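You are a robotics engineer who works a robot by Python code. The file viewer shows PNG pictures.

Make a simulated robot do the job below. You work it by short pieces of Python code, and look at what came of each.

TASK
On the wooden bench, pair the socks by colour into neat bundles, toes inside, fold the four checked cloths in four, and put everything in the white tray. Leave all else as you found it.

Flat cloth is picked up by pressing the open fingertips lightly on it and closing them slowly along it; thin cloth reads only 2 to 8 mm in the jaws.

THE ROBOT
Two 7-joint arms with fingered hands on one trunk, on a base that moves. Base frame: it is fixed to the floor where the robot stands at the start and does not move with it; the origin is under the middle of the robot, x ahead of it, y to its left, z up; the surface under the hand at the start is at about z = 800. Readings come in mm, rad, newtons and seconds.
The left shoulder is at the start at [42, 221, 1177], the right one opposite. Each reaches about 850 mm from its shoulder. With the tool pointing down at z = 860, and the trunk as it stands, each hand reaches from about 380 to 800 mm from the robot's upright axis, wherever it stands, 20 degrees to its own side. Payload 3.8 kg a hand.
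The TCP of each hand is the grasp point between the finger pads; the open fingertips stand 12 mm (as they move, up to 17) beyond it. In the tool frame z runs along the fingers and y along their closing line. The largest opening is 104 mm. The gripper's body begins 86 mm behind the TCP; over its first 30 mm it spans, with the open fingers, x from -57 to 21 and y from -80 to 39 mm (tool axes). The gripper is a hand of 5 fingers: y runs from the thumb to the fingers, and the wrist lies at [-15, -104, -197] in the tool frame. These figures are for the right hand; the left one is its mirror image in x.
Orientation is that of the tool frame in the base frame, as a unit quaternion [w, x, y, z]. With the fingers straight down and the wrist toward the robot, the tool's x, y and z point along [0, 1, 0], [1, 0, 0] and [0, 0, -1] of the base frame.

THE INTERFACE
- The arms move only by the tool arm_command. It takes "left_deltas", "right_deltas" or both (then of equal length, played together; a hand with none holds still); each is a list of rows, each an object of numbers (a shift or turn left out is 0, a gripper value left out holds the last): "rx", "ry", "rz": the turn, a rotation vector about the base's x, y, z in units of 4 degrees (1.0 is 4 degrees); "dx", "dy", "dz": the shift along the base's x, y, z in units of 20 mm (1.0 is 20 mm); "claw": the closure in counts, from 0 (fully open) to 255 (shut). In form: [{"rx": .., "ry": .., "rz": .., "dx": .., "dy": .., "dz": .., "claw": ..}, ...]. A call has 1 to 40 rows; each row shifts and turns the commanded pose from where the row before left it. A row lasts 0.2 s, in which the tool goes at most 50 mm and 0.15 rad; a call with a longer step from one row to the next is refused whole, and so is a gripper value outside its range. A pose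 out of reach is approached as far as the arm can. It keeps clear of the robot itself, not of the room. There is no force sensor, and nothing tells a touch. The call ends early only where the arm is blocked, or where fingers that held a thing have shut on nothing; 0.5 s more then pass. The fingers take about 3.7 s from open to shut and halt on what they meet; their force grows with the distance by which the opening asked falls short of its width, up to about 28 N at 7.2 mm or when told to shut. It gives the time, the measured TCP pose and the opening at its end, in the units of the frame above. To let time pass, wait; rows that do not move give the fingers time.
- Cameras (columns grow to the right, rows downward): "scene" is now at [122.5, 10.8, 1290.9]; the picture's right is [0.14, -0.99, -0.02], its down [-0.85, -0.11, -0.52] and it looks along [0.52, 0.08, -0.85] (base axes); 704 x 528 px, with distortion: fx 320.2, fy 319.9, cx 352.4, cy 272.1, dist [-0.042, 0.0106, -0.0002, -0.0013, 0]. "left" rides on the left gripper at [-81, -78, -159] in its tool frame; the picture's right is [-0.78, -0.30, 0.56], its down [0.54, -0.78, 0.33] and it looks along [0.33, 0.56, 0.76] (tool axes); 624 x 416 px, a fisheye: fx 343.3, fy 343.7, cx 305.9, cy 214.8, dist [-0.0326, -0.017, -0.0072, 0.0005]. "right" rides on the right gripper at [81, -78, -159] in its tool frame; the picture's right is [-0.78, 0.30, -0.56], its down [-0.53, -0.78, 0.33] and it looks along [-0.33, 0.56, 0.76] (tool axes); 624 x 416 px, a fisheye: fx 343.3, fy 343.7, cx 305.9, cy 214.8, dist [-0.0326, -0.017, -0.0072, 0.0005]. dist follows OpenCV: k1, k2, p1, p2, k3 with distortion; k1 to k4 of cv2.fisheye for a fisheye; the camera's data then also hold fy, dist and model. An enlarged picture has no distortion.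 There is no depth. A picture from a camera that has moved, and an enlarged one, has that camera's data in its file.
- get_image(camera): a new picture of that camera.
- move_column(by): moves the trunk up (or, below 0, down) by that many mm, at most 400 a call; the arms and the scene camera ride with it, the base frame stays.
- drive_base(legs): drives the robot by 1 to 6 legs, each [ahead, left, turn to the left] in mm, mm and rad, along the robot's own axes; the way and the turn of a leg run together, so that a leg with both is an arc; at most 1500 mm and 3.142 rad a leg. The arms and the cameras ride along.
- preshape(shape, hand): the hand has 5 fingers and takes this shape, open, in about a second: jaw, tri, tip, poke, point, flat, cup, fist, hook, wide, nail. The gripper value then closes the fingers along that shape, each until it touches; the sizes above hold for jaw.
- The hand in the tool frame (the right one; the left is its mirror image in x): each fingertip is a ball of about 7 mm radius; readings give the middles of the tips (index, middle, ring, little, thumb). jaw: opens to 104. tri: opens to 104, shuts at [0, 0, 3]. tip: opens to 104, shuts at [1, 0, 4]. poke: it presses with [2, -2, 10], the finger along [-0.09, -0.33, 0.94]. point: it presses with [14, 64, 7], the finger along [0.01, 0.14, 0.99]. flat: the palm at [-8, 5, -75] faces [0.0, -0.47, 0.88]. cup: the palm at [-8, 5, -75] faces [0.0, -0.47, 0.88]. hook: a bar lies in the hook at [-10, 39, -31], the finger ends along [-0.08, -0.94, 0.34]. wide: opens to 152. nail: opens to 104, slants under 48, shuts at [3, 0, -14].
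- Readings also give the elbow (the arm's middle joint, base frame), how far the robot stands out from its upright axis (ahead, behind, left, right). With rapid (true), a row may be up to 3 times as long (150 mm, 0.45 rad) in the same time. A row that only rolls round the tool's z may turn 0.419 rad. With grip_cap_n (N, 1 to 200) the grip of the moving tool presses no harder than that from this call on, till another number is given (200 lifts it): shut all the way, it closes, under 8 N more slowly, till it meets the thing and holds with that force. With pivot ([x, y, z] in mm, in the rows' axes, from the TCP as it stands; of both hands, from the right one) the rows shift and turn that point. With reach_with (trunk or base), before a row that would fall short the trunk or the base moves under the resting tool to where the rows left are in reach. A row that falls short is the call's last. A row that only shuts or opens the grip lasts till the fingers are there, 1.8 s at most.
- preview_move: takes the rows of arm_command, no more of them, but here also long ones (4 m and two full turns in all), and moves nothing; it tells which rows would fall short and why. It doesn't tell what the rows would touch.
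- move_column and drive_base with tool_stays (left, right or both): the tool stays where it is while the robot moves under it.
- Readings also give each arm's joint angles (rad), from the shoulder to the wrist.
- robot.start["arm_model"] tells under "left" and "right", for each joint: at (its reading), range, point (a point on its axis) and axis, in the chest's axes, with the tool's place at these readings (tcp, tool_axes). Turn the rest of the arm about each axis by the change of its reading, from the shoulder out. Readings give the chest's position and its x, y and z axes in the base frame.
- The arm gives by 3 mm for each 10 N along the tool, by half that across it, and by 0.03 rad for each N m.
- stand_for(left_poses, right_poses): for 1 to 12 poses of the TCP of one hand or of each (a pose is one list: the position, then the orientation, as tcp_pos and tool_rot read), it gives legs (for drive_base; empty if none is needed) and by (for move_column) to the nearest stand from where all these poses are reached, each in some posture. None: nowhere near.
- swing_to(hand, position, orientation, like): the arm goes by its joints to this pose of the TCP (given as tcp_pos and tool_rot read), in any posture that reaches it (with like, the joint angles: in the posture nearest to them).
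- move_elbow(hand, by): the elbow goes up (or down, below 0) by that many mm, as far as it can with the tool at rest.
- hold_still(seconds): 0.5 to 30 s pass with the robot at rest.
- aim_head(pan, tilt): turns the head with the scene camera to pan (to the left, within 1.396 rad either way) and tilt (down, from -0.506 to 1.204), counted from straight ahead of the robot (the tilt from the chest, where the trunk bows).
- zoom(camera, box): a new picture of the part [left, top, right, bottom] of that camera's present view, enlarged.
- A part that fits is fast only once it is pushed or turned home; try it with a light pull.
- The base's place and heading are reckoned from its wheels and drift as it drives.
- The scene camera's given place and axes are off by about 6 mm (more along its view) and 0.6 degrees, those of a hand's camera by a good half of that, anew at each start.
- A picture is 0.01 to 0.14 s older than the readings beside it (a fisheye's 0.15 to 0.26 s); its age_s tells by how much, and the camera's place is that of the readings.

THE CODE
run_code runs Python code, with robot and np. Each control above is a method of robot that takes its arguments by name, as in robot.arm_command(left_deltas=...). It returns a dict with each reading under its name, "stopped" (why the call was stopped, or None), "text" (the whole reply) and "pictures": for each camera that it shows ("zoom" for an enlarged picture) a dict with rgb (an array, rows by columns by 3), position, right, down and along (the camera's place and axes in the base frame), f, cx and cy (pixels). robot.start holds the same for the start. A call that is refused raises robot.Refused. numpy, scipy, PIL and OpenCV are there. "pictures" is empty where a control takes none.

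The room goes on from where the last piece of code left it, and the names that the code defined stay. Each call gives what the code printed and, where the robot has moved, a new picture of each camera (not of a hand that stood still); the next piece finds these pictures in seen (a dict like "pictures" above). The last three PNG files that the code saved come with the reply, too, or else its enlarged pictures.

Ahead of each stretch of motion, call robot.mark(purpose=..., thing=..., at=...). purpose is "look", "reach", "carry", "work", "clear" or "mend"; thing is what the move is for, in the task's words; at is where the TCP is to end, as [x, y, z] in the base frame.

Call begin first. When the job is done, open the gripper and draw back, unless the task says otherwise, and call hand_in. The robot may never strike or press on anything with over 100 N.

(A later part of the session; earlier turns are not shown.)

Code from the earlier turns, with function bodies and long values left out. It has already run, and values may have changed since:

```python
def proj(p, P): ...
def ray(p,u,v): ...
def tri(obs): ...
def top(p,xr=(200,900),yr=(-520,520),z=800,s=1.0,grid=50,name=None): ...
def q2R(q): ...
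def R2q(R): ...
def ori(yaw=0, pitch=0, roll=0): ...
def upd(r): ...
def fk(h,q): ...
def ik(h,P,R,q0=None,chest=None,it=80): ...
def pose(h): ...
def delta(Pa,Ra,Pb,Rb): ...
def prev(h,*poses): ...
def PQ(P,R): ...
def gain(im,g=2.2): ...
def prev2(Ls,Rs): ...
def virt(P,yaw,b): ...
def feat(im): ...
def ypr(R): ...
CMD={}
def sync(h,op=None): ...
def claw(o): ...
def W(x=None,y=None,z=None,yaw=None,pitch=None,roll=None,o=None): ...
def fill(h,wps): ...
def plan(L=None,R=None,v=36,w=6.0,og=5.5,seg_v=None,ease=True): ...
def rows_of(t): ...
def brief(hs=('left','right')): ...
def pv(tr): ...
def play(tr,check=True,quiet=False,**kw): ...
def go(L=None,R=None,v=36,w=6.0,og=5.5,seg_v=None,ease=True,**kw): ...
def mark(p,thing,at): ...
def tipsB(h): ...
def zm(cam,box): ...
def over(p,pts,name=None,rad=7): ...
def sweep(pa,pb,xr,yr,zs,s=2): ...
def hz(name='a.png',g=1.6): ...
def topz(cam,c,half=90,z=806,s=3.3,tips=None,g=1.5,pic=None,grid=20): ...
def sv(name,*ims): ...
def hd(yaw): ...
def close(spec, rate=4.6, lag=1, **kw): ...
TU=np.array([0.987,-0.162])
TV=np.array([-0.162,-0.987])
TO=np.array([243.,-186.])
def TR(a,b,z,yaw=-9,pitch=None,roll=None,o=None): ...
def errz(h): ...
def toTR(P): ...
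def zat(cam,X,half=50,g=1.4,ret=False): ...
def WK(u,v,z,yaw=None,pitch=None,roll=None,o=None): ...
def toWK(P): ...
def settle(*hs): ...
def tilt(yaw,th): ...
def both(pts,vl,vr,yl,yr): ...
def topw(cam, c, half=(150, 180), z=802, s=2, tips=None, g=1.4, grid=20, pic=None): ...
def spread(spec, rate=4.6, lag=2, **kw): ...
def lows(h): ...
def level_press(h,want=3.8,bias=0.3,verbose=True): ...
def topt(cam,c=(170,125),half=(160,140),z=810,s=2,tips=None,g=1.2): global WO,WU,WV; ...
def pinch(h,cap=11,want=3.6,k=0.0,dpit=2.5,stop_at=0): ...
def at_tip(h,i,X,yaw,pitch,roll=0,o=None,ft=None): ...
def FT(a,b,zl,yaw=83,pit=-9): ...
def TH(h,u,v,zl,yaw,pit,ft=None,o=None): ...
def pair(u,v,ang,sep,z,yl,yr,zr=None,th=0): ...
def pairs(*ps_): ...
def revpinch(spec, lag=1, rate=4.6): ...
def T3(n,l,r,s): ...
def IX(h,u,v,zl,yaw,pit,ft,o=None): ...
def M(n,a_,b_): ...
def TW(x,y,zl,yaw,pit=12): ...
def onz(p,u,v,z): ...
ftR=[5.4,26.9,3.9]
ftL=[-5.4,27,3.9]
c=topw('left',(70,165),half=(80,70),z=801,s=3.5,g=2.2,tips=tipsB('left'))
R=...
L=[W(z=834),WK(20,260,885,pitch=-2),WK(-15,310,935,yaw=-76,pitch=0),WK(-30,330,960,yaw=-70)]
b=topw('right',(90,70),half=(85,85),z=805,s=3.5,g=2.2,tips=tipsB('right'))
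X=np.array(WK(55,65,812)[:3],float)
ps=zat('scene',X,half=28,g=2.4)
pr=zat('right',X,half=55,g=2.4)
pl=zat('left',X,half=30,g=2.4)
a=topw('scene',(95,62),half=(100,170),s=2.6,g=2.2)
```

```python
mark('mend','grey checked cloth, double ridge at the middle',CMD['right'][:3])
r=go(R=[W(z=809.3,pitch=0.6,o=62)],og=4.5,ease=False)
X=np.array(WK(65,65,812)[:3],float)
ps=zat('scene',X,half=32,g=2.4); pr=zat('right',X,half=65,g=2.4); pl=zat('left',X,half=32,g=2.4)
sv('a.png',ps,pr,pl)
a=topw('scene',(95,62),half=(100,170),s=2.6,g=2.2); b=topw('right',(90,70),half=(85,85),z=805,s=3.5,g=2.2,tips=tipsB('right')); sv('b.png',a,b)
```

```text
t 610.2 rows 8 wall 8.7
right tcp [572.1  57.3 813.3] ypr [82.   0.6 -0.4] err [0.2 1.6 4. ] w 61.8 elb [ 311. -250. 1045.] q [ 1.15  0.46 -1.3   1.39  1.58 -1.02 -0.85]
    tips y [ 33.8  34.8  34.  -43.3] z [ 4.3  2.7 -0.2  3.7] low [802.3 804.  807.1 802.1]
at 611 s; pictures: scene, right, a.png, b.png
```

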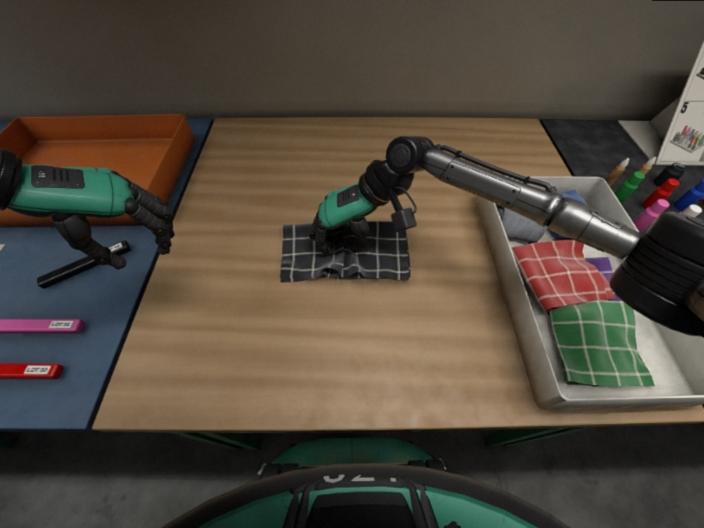

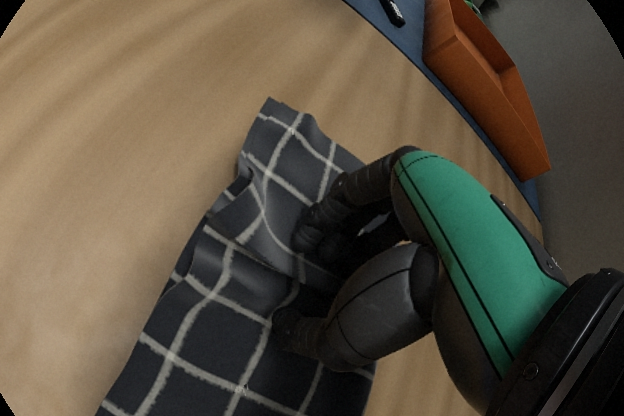

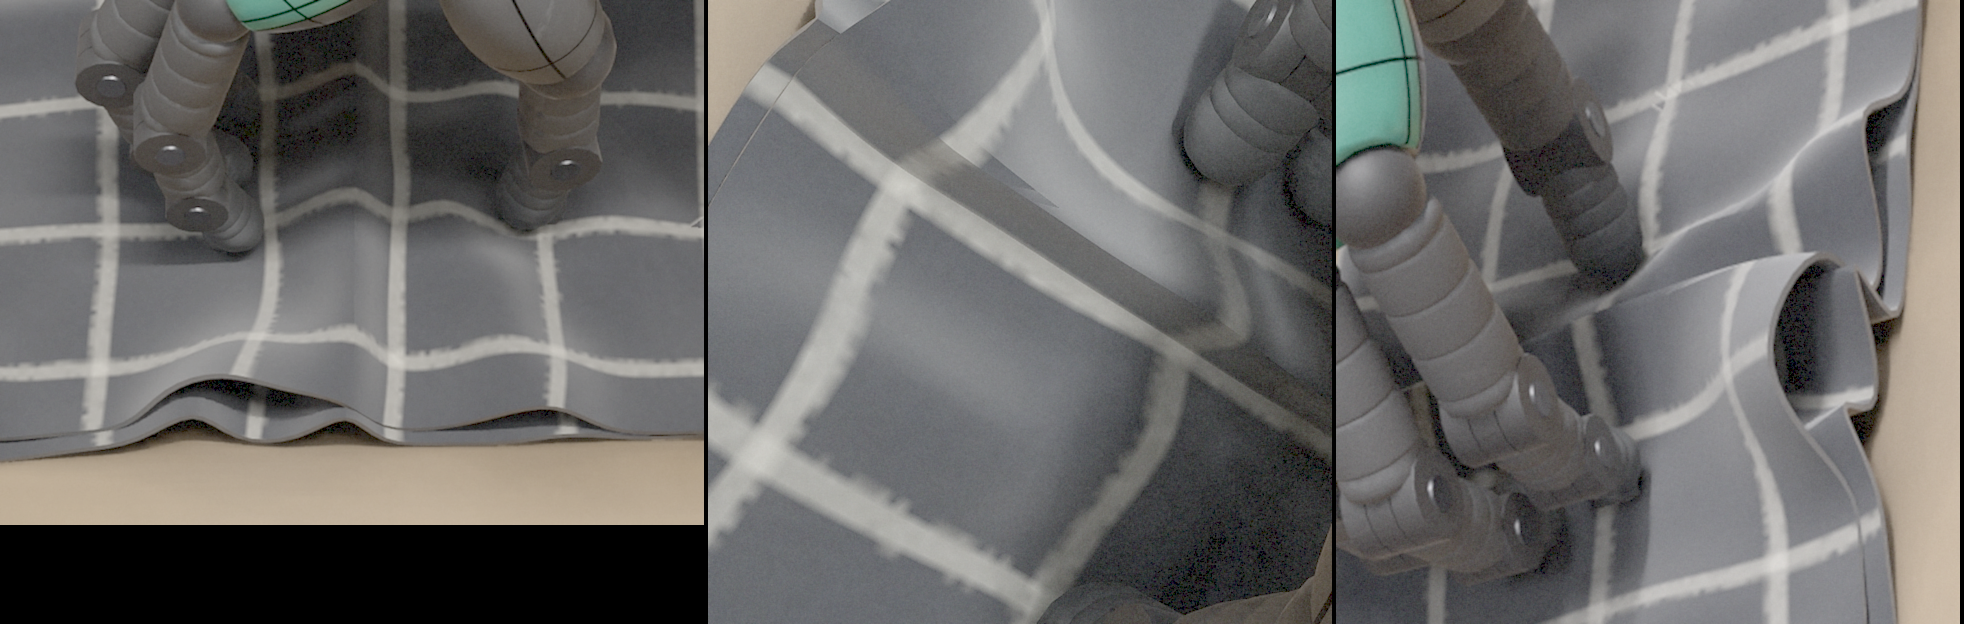

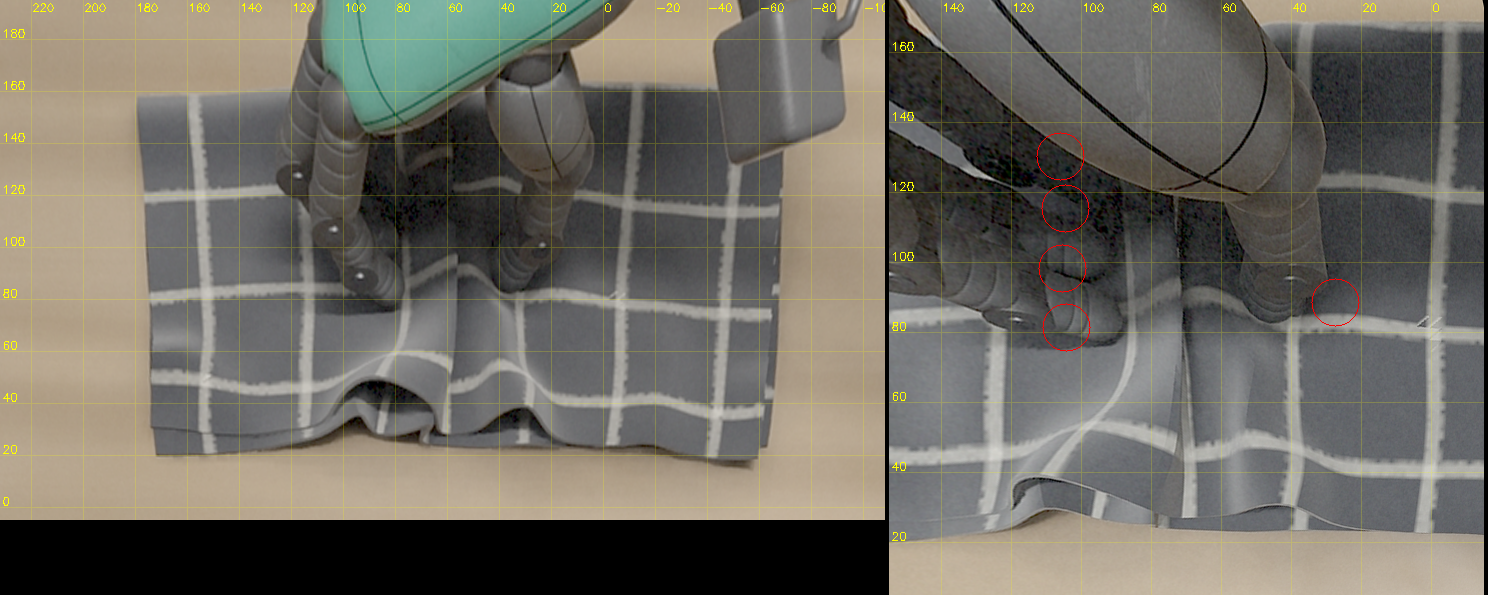

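```python
r=upd(robot.hold_still(seconds=0.5)); brief(['right']); print(CMD['right'],claw(62),claw(26))
a=topw('scene',(95,62),half=(100,170),s=2.6,g=2.2); b=topw('right',(90,70),half=(85,85),z=805,s=3.5,g=2.2,tips=tipsB('right')); sv('b.png',a,b)
X=np.array(WK(65,65,812)[:3],float)
ps=zat('scene',X,half=32,g=2.4); pr=zat('right',X,half=65,g=2.4); pl=zat('left',X,half=32,g=2.4)
sv('a.png',ps,pr,pl)
```

```text
right tcp [572.1  57.2 813.7] ypr [81.9  0.5 -0.4] err [0.2 1.5 4.4] w 31.3 elb [ 311. -249. 1045.] q [ 1.15  0.46 -1.3   1.39  1.57 -1.02 -0.84]
    tips y [ 19.5  20.8  14.7 -27.2] z [4.  3.6 0.9 3.2] low [802.8 803.4 806.1 803.3]
[5.71941705e+02 5.57432138e+01 8.09300000e+02 8.18000000e+01
 6.00000000e-01 0.00000000e+00 6.20000000e+01] 102.98076923076923 191.25
at 612 s; pictures: scene, right, b.png, a.png
```

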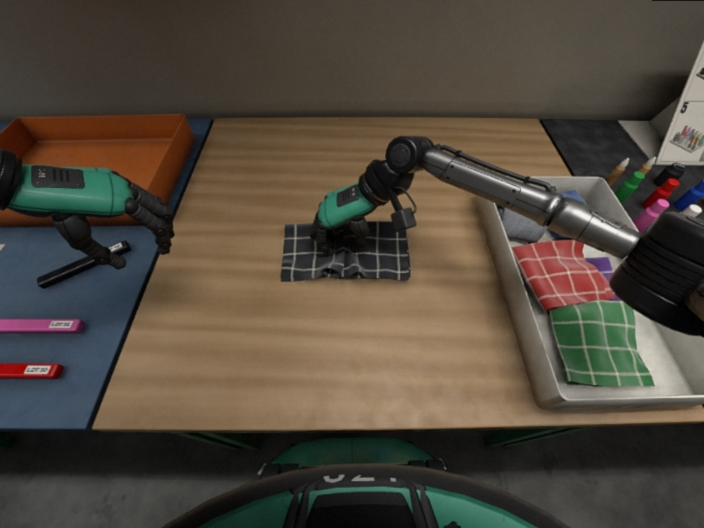

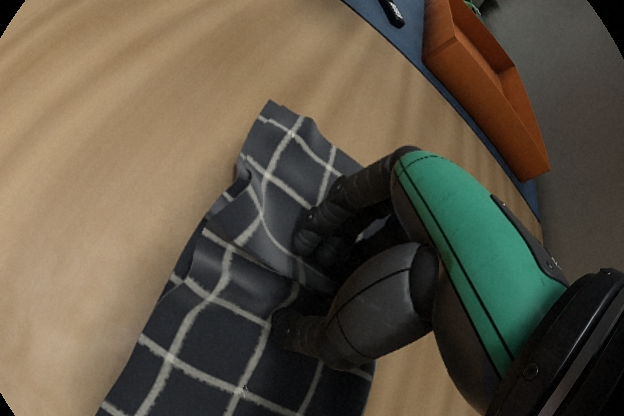

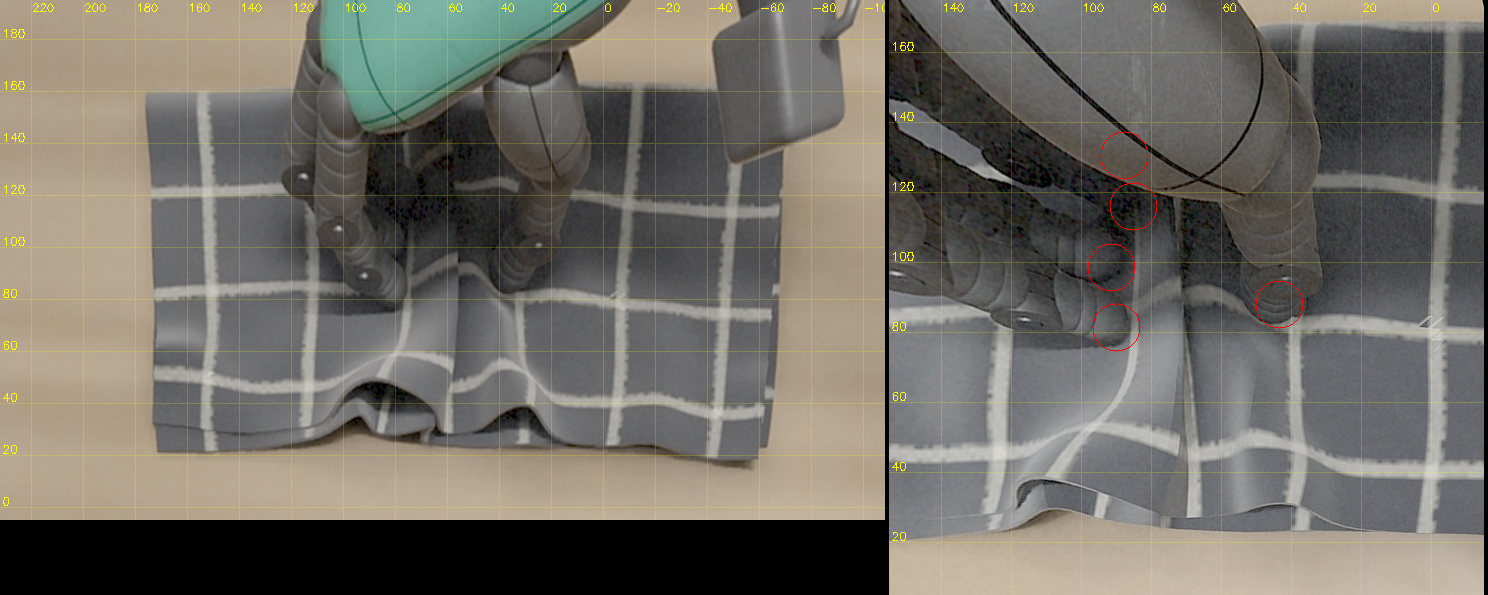

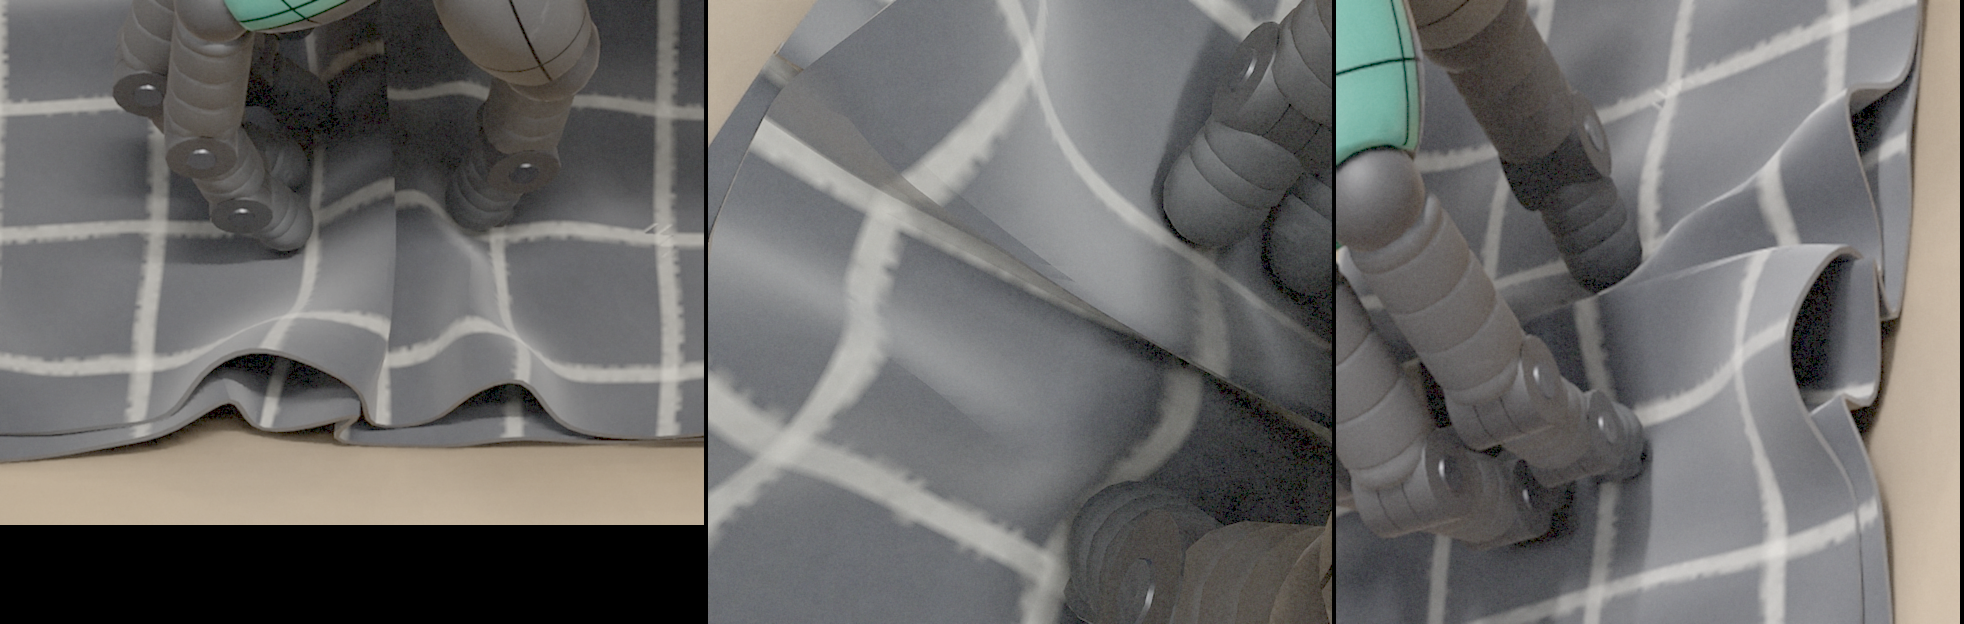

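```python
r=go(R=[W(z=809.3,pitch=0.3,o=78),W(z=809.5,o=80),W(z=834,o=80),W(z=832,pitch=0.8,o=44)],og=4.6,v=12,ease=False)
X=np.array(WK(65,60,812)[:3],float)
ps=zat('scene',X,half=36,g=2.4); pr=zat('right',X,half=75,g=2.4); pl=zat('left',X,half=36,g=2.4)
sv('a.png',ps,pr,pl)
a=topw('scene',(95,56),half=(100,170),s=2.6,g=2.2); b=topw('right',(90,65),half=(85,85),z=805,s=3.5,g=2.2,tips=tipsB('right')); sv('b.png',a,b)
```

```text
t 617.0 rows 14 wall 16.6
right tcp [572.1  56.1 832.2] ypr [81.9  0.7 -0.1] err [0.2 0.4 0.2] w 45.6 elb [ 312. -254. 1051.] q [ 1.17  0.48 -1.28  1.42  1.58 -1.05 -0.82]
    tips y [ 30.   29.6  29.6 -30.6] z [4.4 3.4 0.  1.9] low [821.2 822.2 825.6 822.9]
at 617 s; pictures: scene, right, a.png, b.png
```

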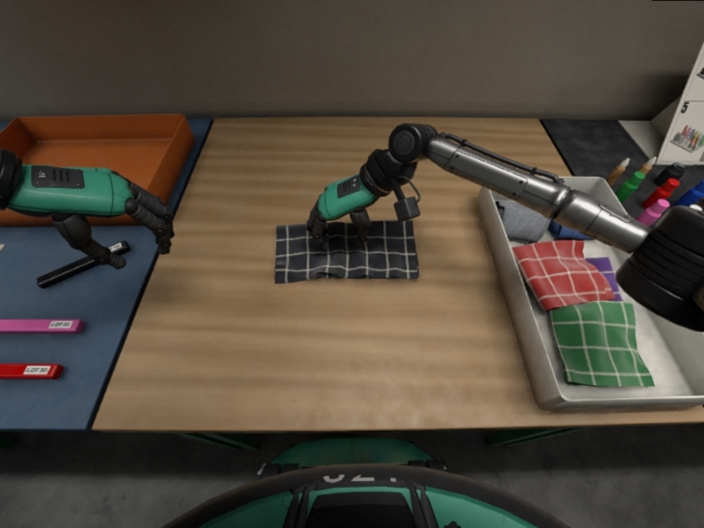

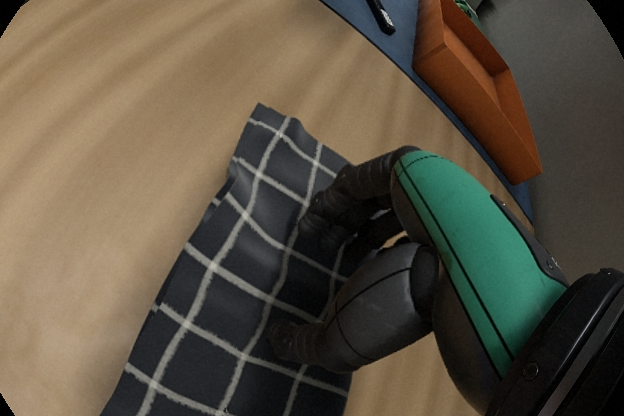

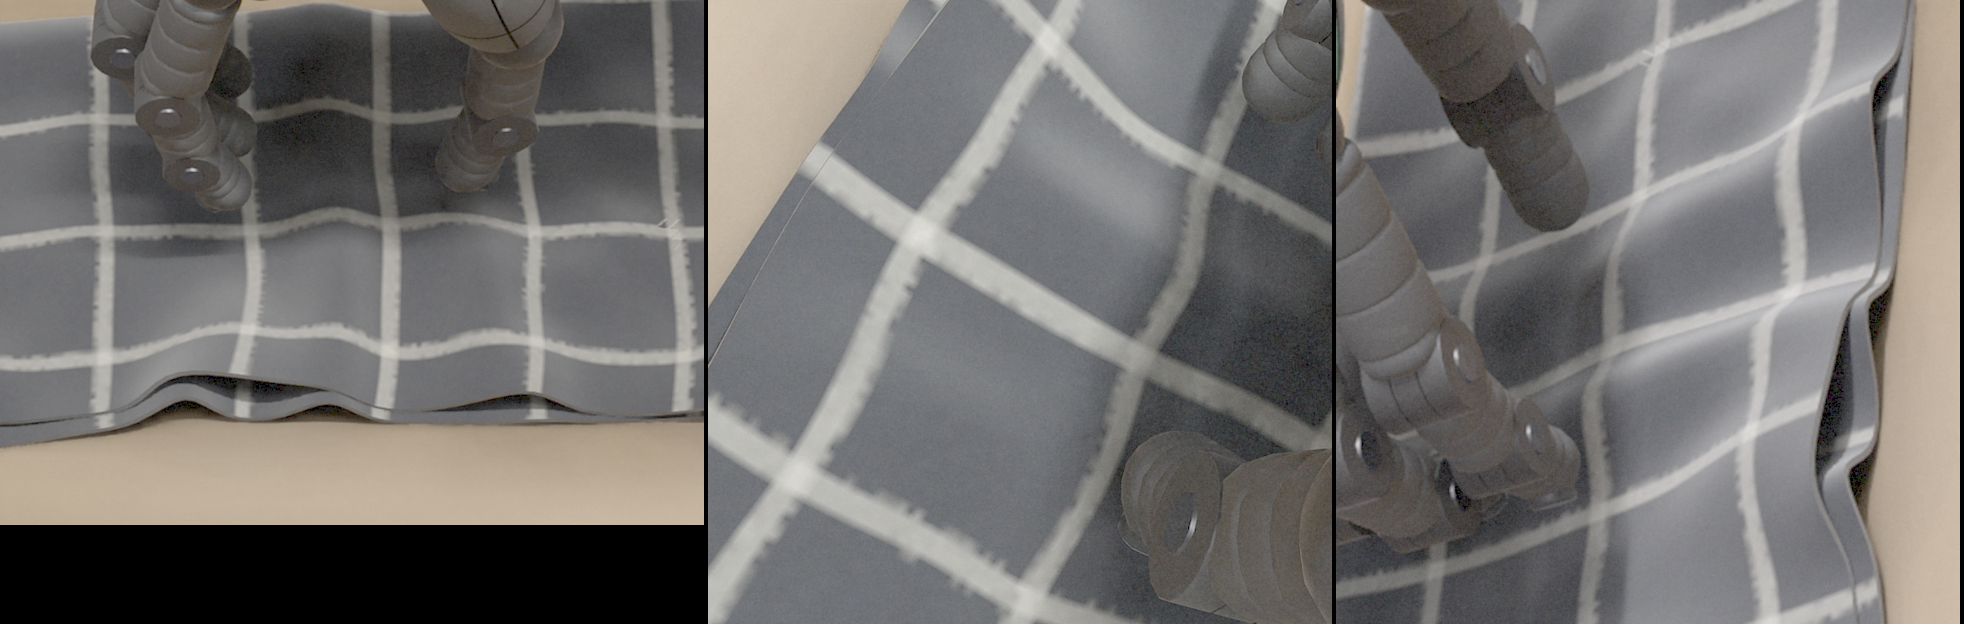

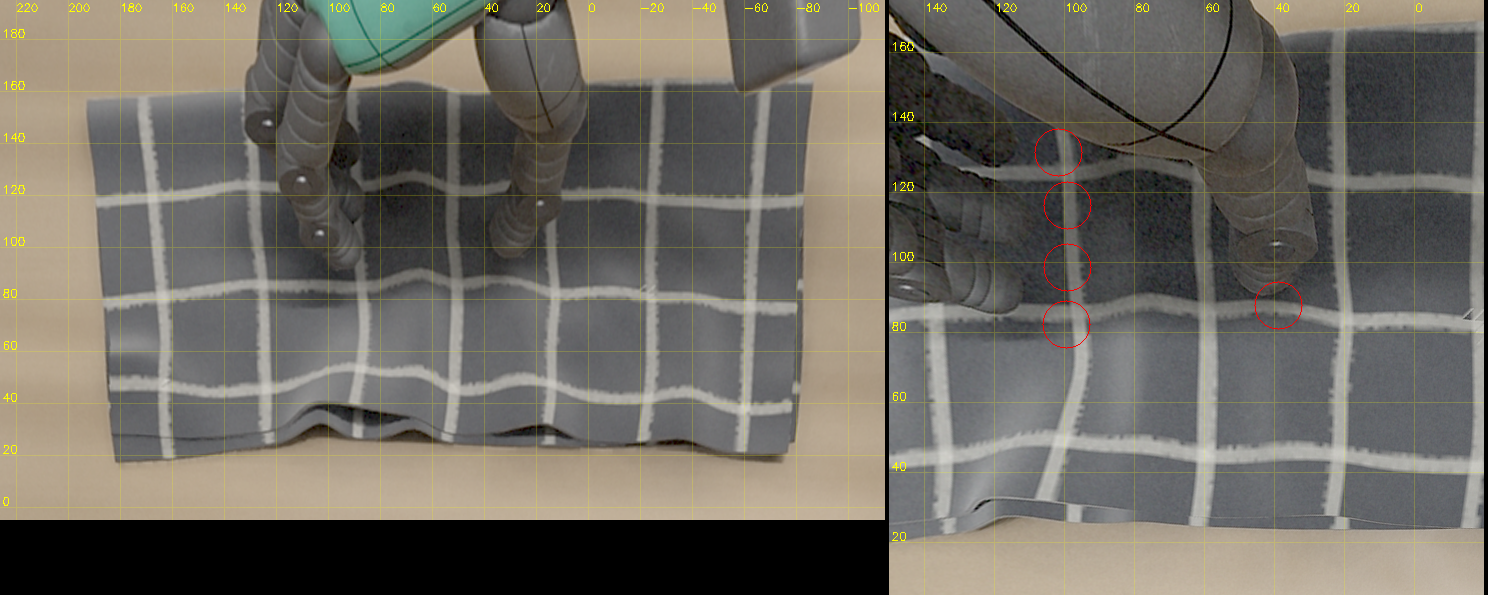

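```python
mark('work','grey checked cloth, second fold',WK(88,52,809)[:3])
r=go(R=[WK(88,64,819,pitch=0.8,o=41),WK(88,64,809.3,pitch=0.8,o=41)],v=8)
print(errz('right'),[toWK(t) for t in tipsB('right')])
r=pinch('right',cap=13,want=4.4,k=-0.7)
X=np.array(WK(60,55,812)[:3],float)
ps=zat('scene',X,half=28,g=2.4); pr=zat('right',X,half=55,g=2.4); pl=zat('left',X,half=30,g=2.4)
sv('a.png',ps,pr,pl)
a=topw('scene',(95,56),half=(100,170),s=2.6,g=2.2); sv('b.png',a)
```

```text
t 618.2 rows 4 wall 2.5
right tcp [571.1  51.4 814.2] ypr [81.7  0.6 -0.2] err [-0.1  0.6  4.9] w 40.8 elb [ 310. -253. 1047.] q [ 1.15  0.48 -1.3   1.39  1.59 -1.02 -0.86]
    tips y [ 27.3  26.9  27.8 -27.8] z [3.1 3.7 0.4 2.5] low [804.4 803.8 807.2 804.4]
4.900000000000205 [array([82. , 91.9]), array([99.2, 91.5]), array([114.5,  92.4]), array([130.9,  94.9]), array([86.8, 36.8])]
level: dp 0.94 dz 0.5
t 620.6 rows 10 wall 10.6
right tcp [570.   40.3 813.7] ypr [81.7  4.4 -0.3] err [0.6 2.3 4.6] w 13.5 elb [ 297. -265. 1041.] q [ 1.11  0.53 -1.26  1.41  1.65 -1.   -0.93]
    tips y [12.6 13.2 11.2 -6.8] z [ 4.5  3.2  0.1 -0.1] low [803.1 804.6 807.6 806.3]
at 621 s; pictures: scene, right, a.png, b.png
```

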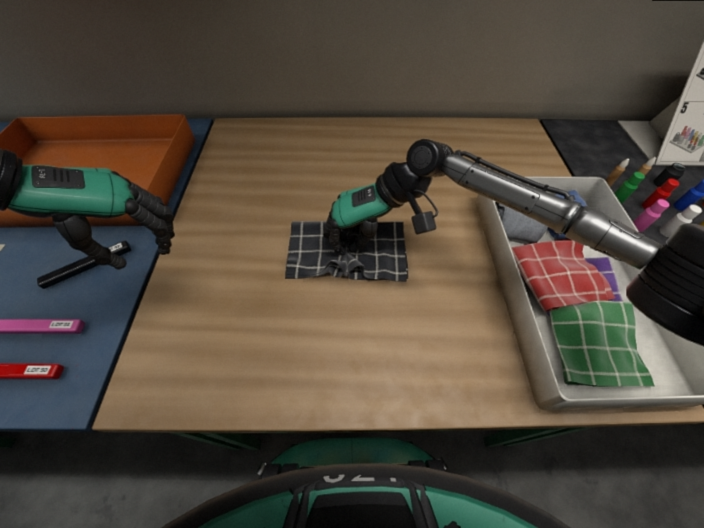

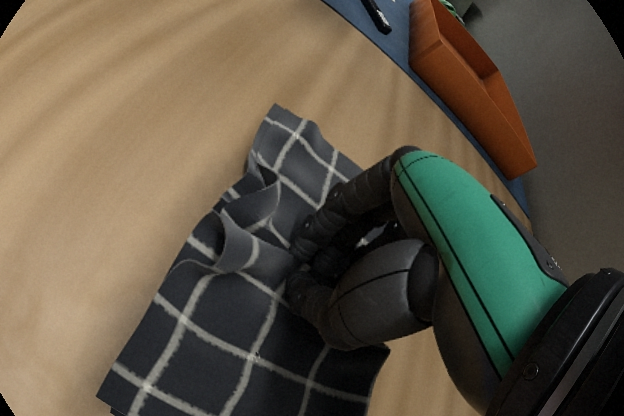

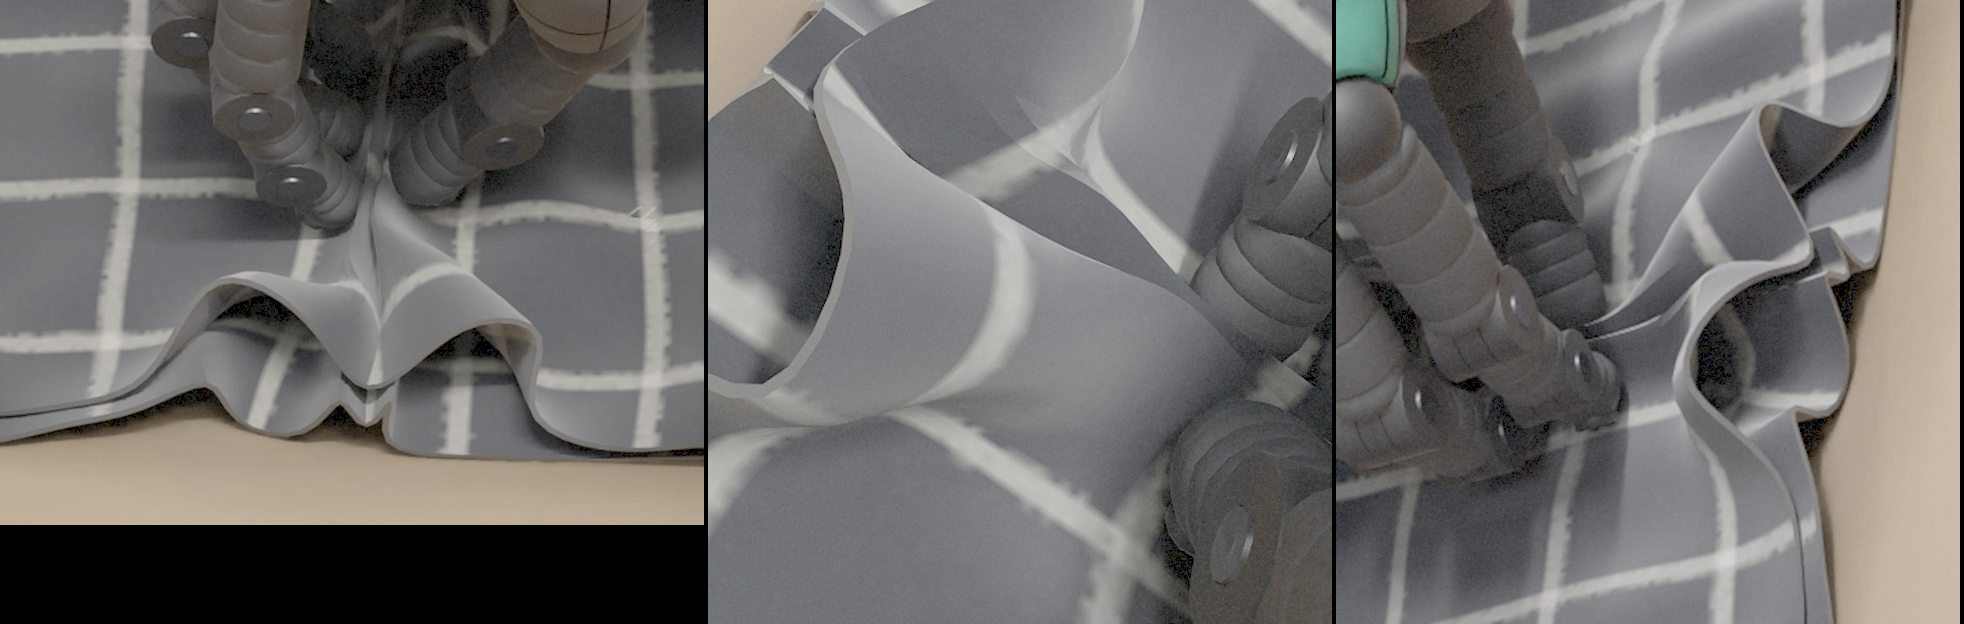

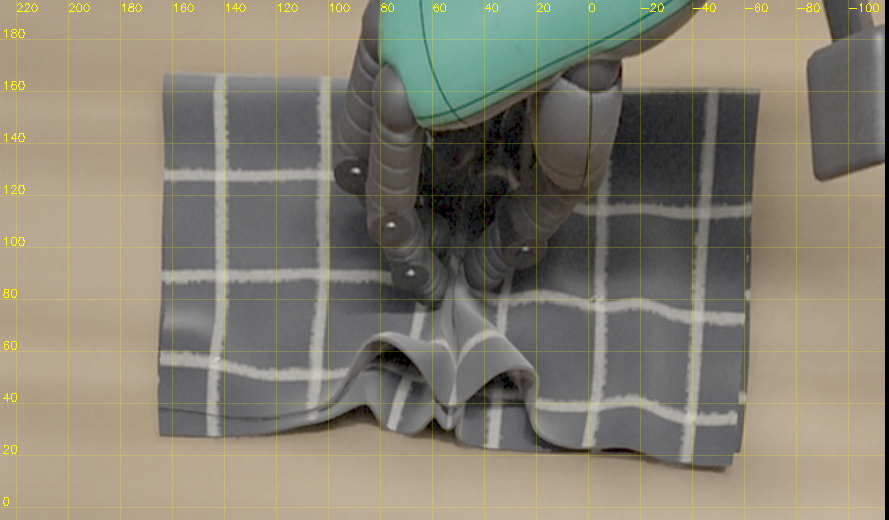

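```python
mark('work','grey checked cloth, second fold',[*CMD['right'][:2],970])
r=go(R=[W(z=865,pitch=2.5)],v=12)
X=np.array(WK(50,52,835)[:3],float)
ps=zat('scene',X,half=55,g=2.4); pr=zat('right',X,half=95,g=2.4); pl=zat('left',X,half=55,g=2.4)
sv('a.png',ps,pr,pl)
```

```text
t 622.2 rows 6 wall 6.6
right tcp [569.1  38.3 865.8] ypr [81.6  2.4  0.2] err [-0.3  0.3  0.8] w 10.5 elb [ 304. -273. 1062.] q [ 1.19  0.55 -1.23  1.49  1.64 -1.09 -0.81]
    tips y [12.1 11.7  7.2 -7.1] z [ 3.7  2.9 -0.4  1.8] low [855.6 856.4 859.4 856.7]
at 622 s; pictures: scene, right, a.png
```

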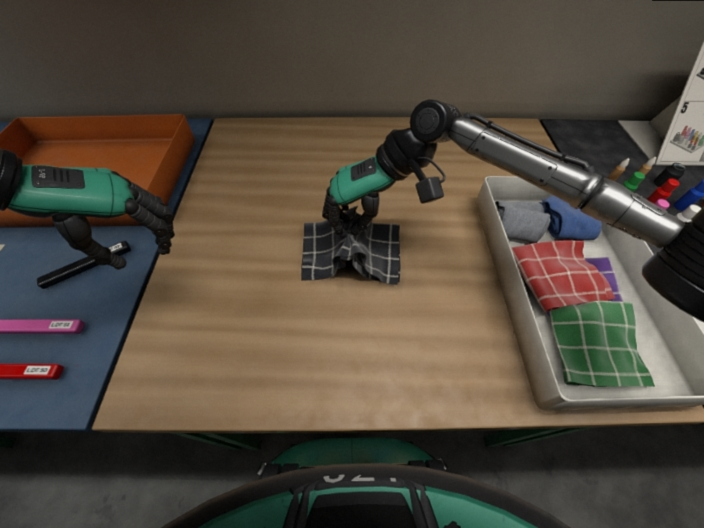

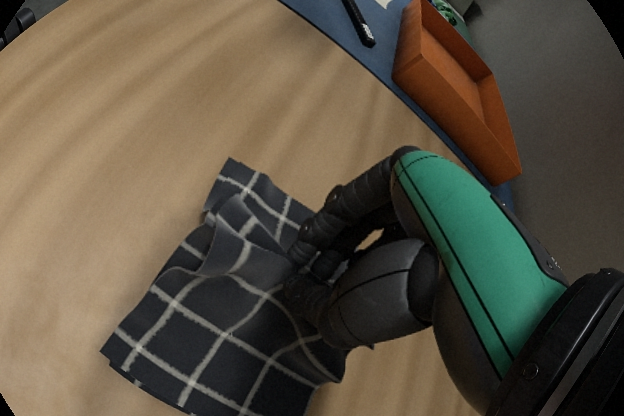

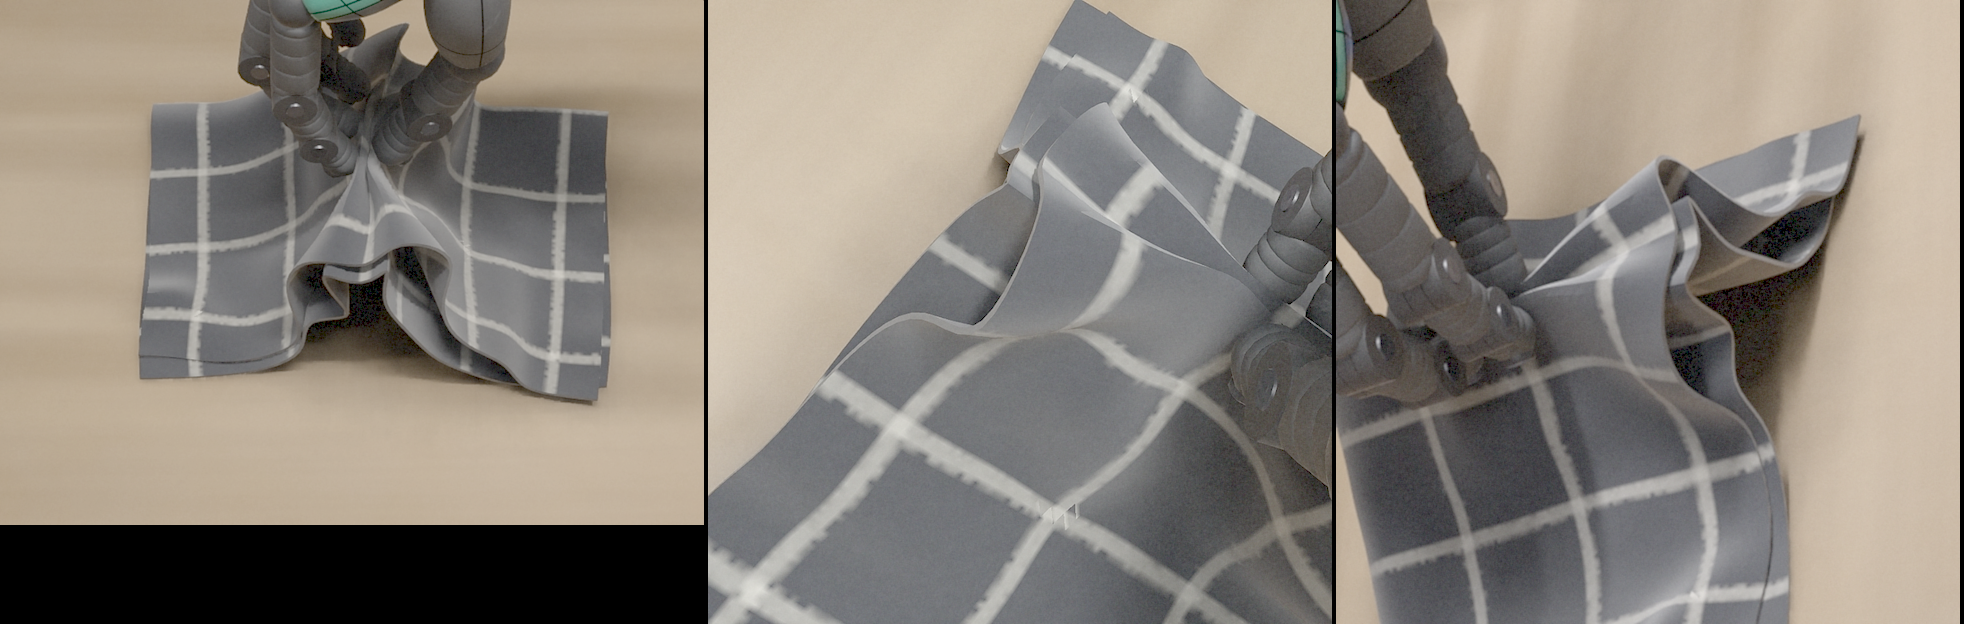

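```python
a=topt('scene',c=(150,125),half=(170,150),z=830,s=2.2,g=1.4)
b=topt('scene',c=(150,125),half=(170,150),z=865,s=2.2,g=1.4)
sv('a.png',a,b)
print(TO,TU,TV,toWK(TR(85,125,850)[:3]))
r=go(R=[W(z=965,pitch=2)],v=22)
X=np.array(WK(70,52,900)[:3],float)
ps=zat('scene',X,half=70,g=2.4); pr=zat('right',X,half=120,g=2.4); pl=zat('left',X,half=75,g=2.4)
sv('b.png',ps,pr,pl)
```

```text
[ 243. -186.] [ 0.987 -0.162] [-0.162 -0.987] [-120.5 -343.9]
t 624.0 rows 6 wall 7.2
right tcp [568.9  38.4 966.4] ypr [81.6  1.9  0.1] err [-0.5  0.4  1.4] w 10.5 elb [ 317. -280. 1105.] q [ 1.35  0.57 -1.19  1.57  1.71 -1.22 -0.68]
    tips y [12.1 11.7  7.2 -7.1] z [ 3.7  2.9 -0.4  1.8] low [956.1 956.9 960.  957.4]
at 625 s; pictures: scene, right, a.png, b.png
```

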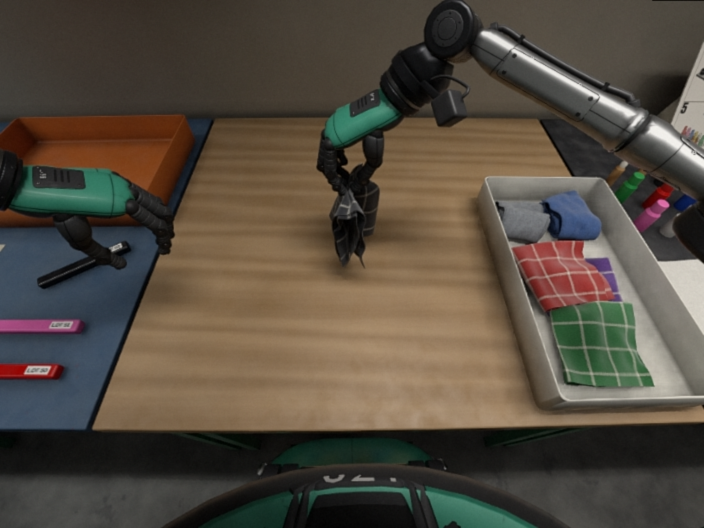

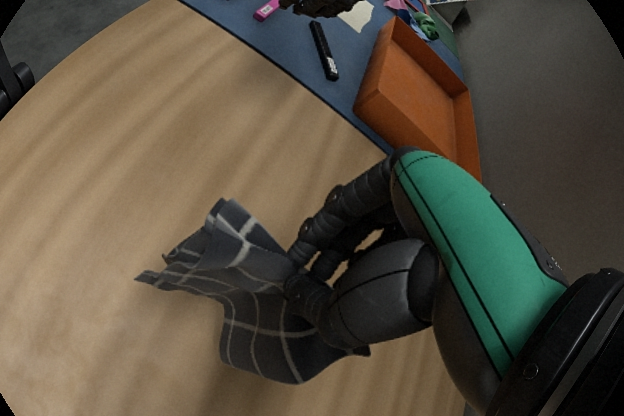

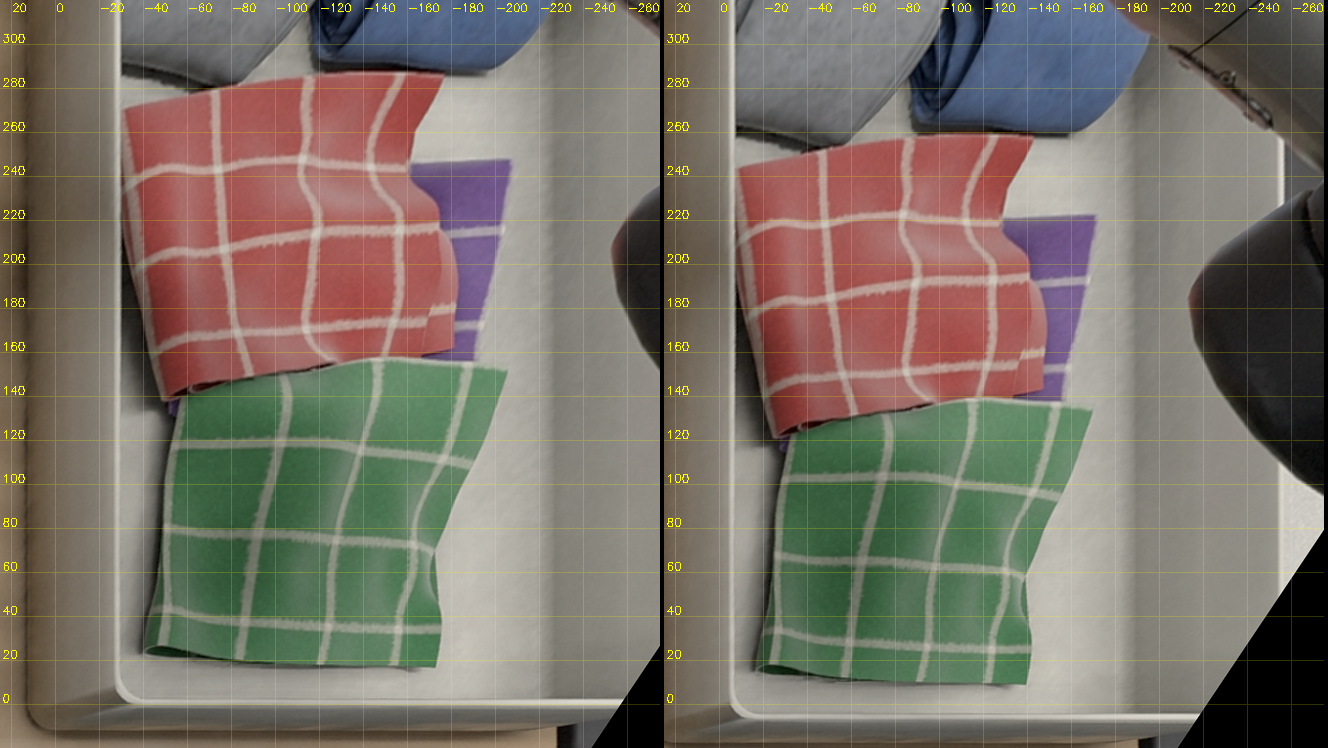

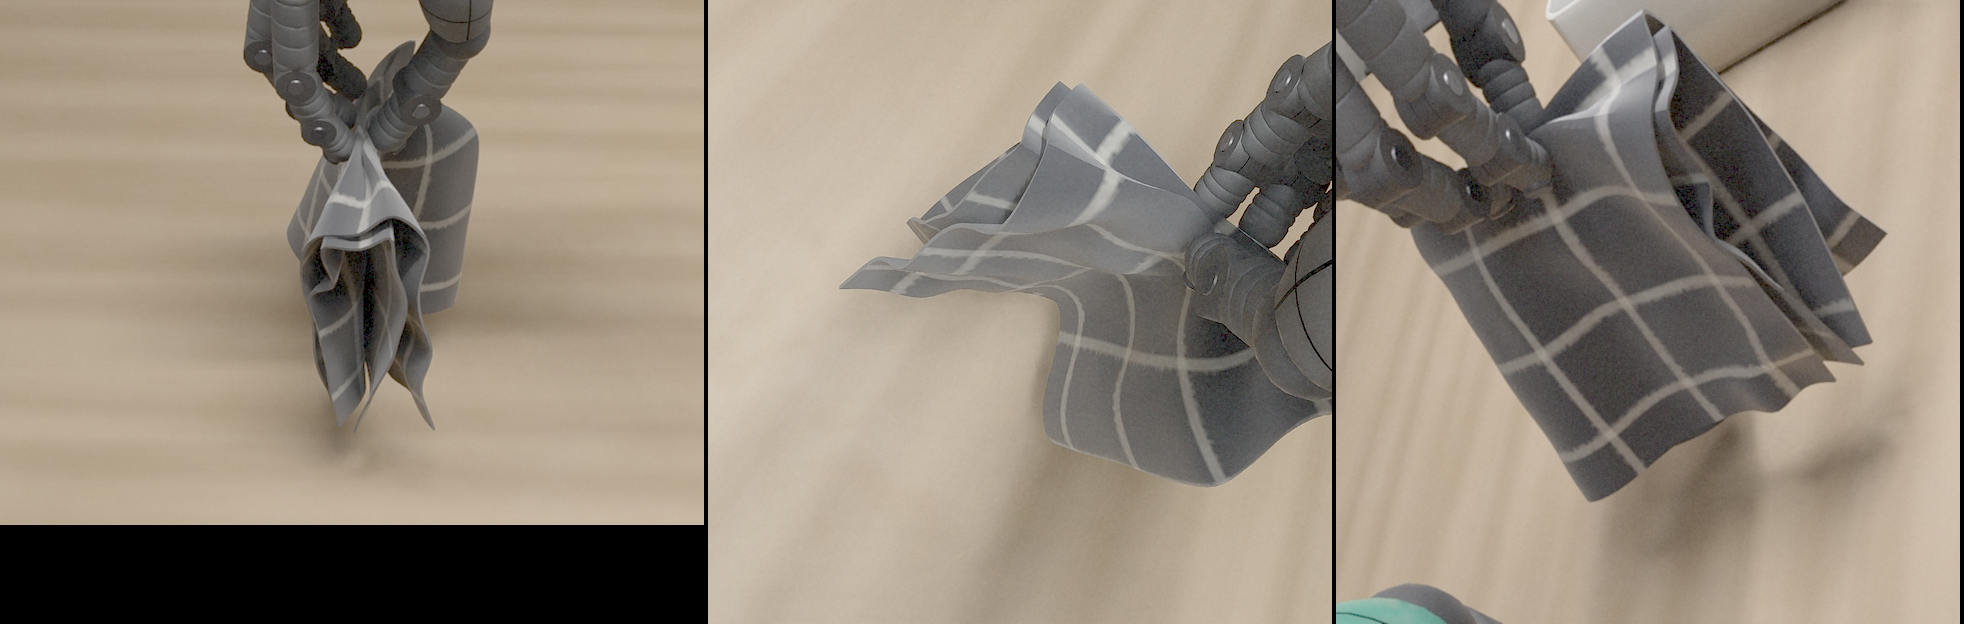

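```python
R=[WK(50,-20,1000,pitch=1),WK(-40,-200,1018,yaw=85),TR(90,100,1016,yaw=87),TR(86,168,985,yaw=87,pitch=1)]
mark('carry','grey checked cloth',TR(86,78,856)[:3])
r=go(R=R,v=30)
Xh=pose('right')[0]
ps=zat('scene',np.array(TR(86,130,860)[:3],float),half=85,ret=True); pr=zat('right',np.array(TR(86,130,860)[:3],float),half=130,ret=True)
sv('a.png',gain(ps['rgb'],1.7),gain(pr['rgb'],1.7))
b=topt('right',c=(100,125),half=(120,140),z=830,s=2.6,g=1.5); sv('b.png',b)
```

```text
t 628.9 rows 18 wall 14.5
right tcp [ 299.7 -365.2  985.3] ypr [86.8  0.9  0. ] err [-1.   0.5  0.3] w 8.9 elb [  -6. -386. 1223.] q [ 1.15  1.9  -1.16  1.84  2.36 -1.54 -1.76]
    tips y [11.6 11.   5.9 -7.1] z [4.3 2.3 0.1 0.8] low [974.2 976.2 978.3 977.4]
at 630 s; pictures: scene, right, a.png, b.png
```

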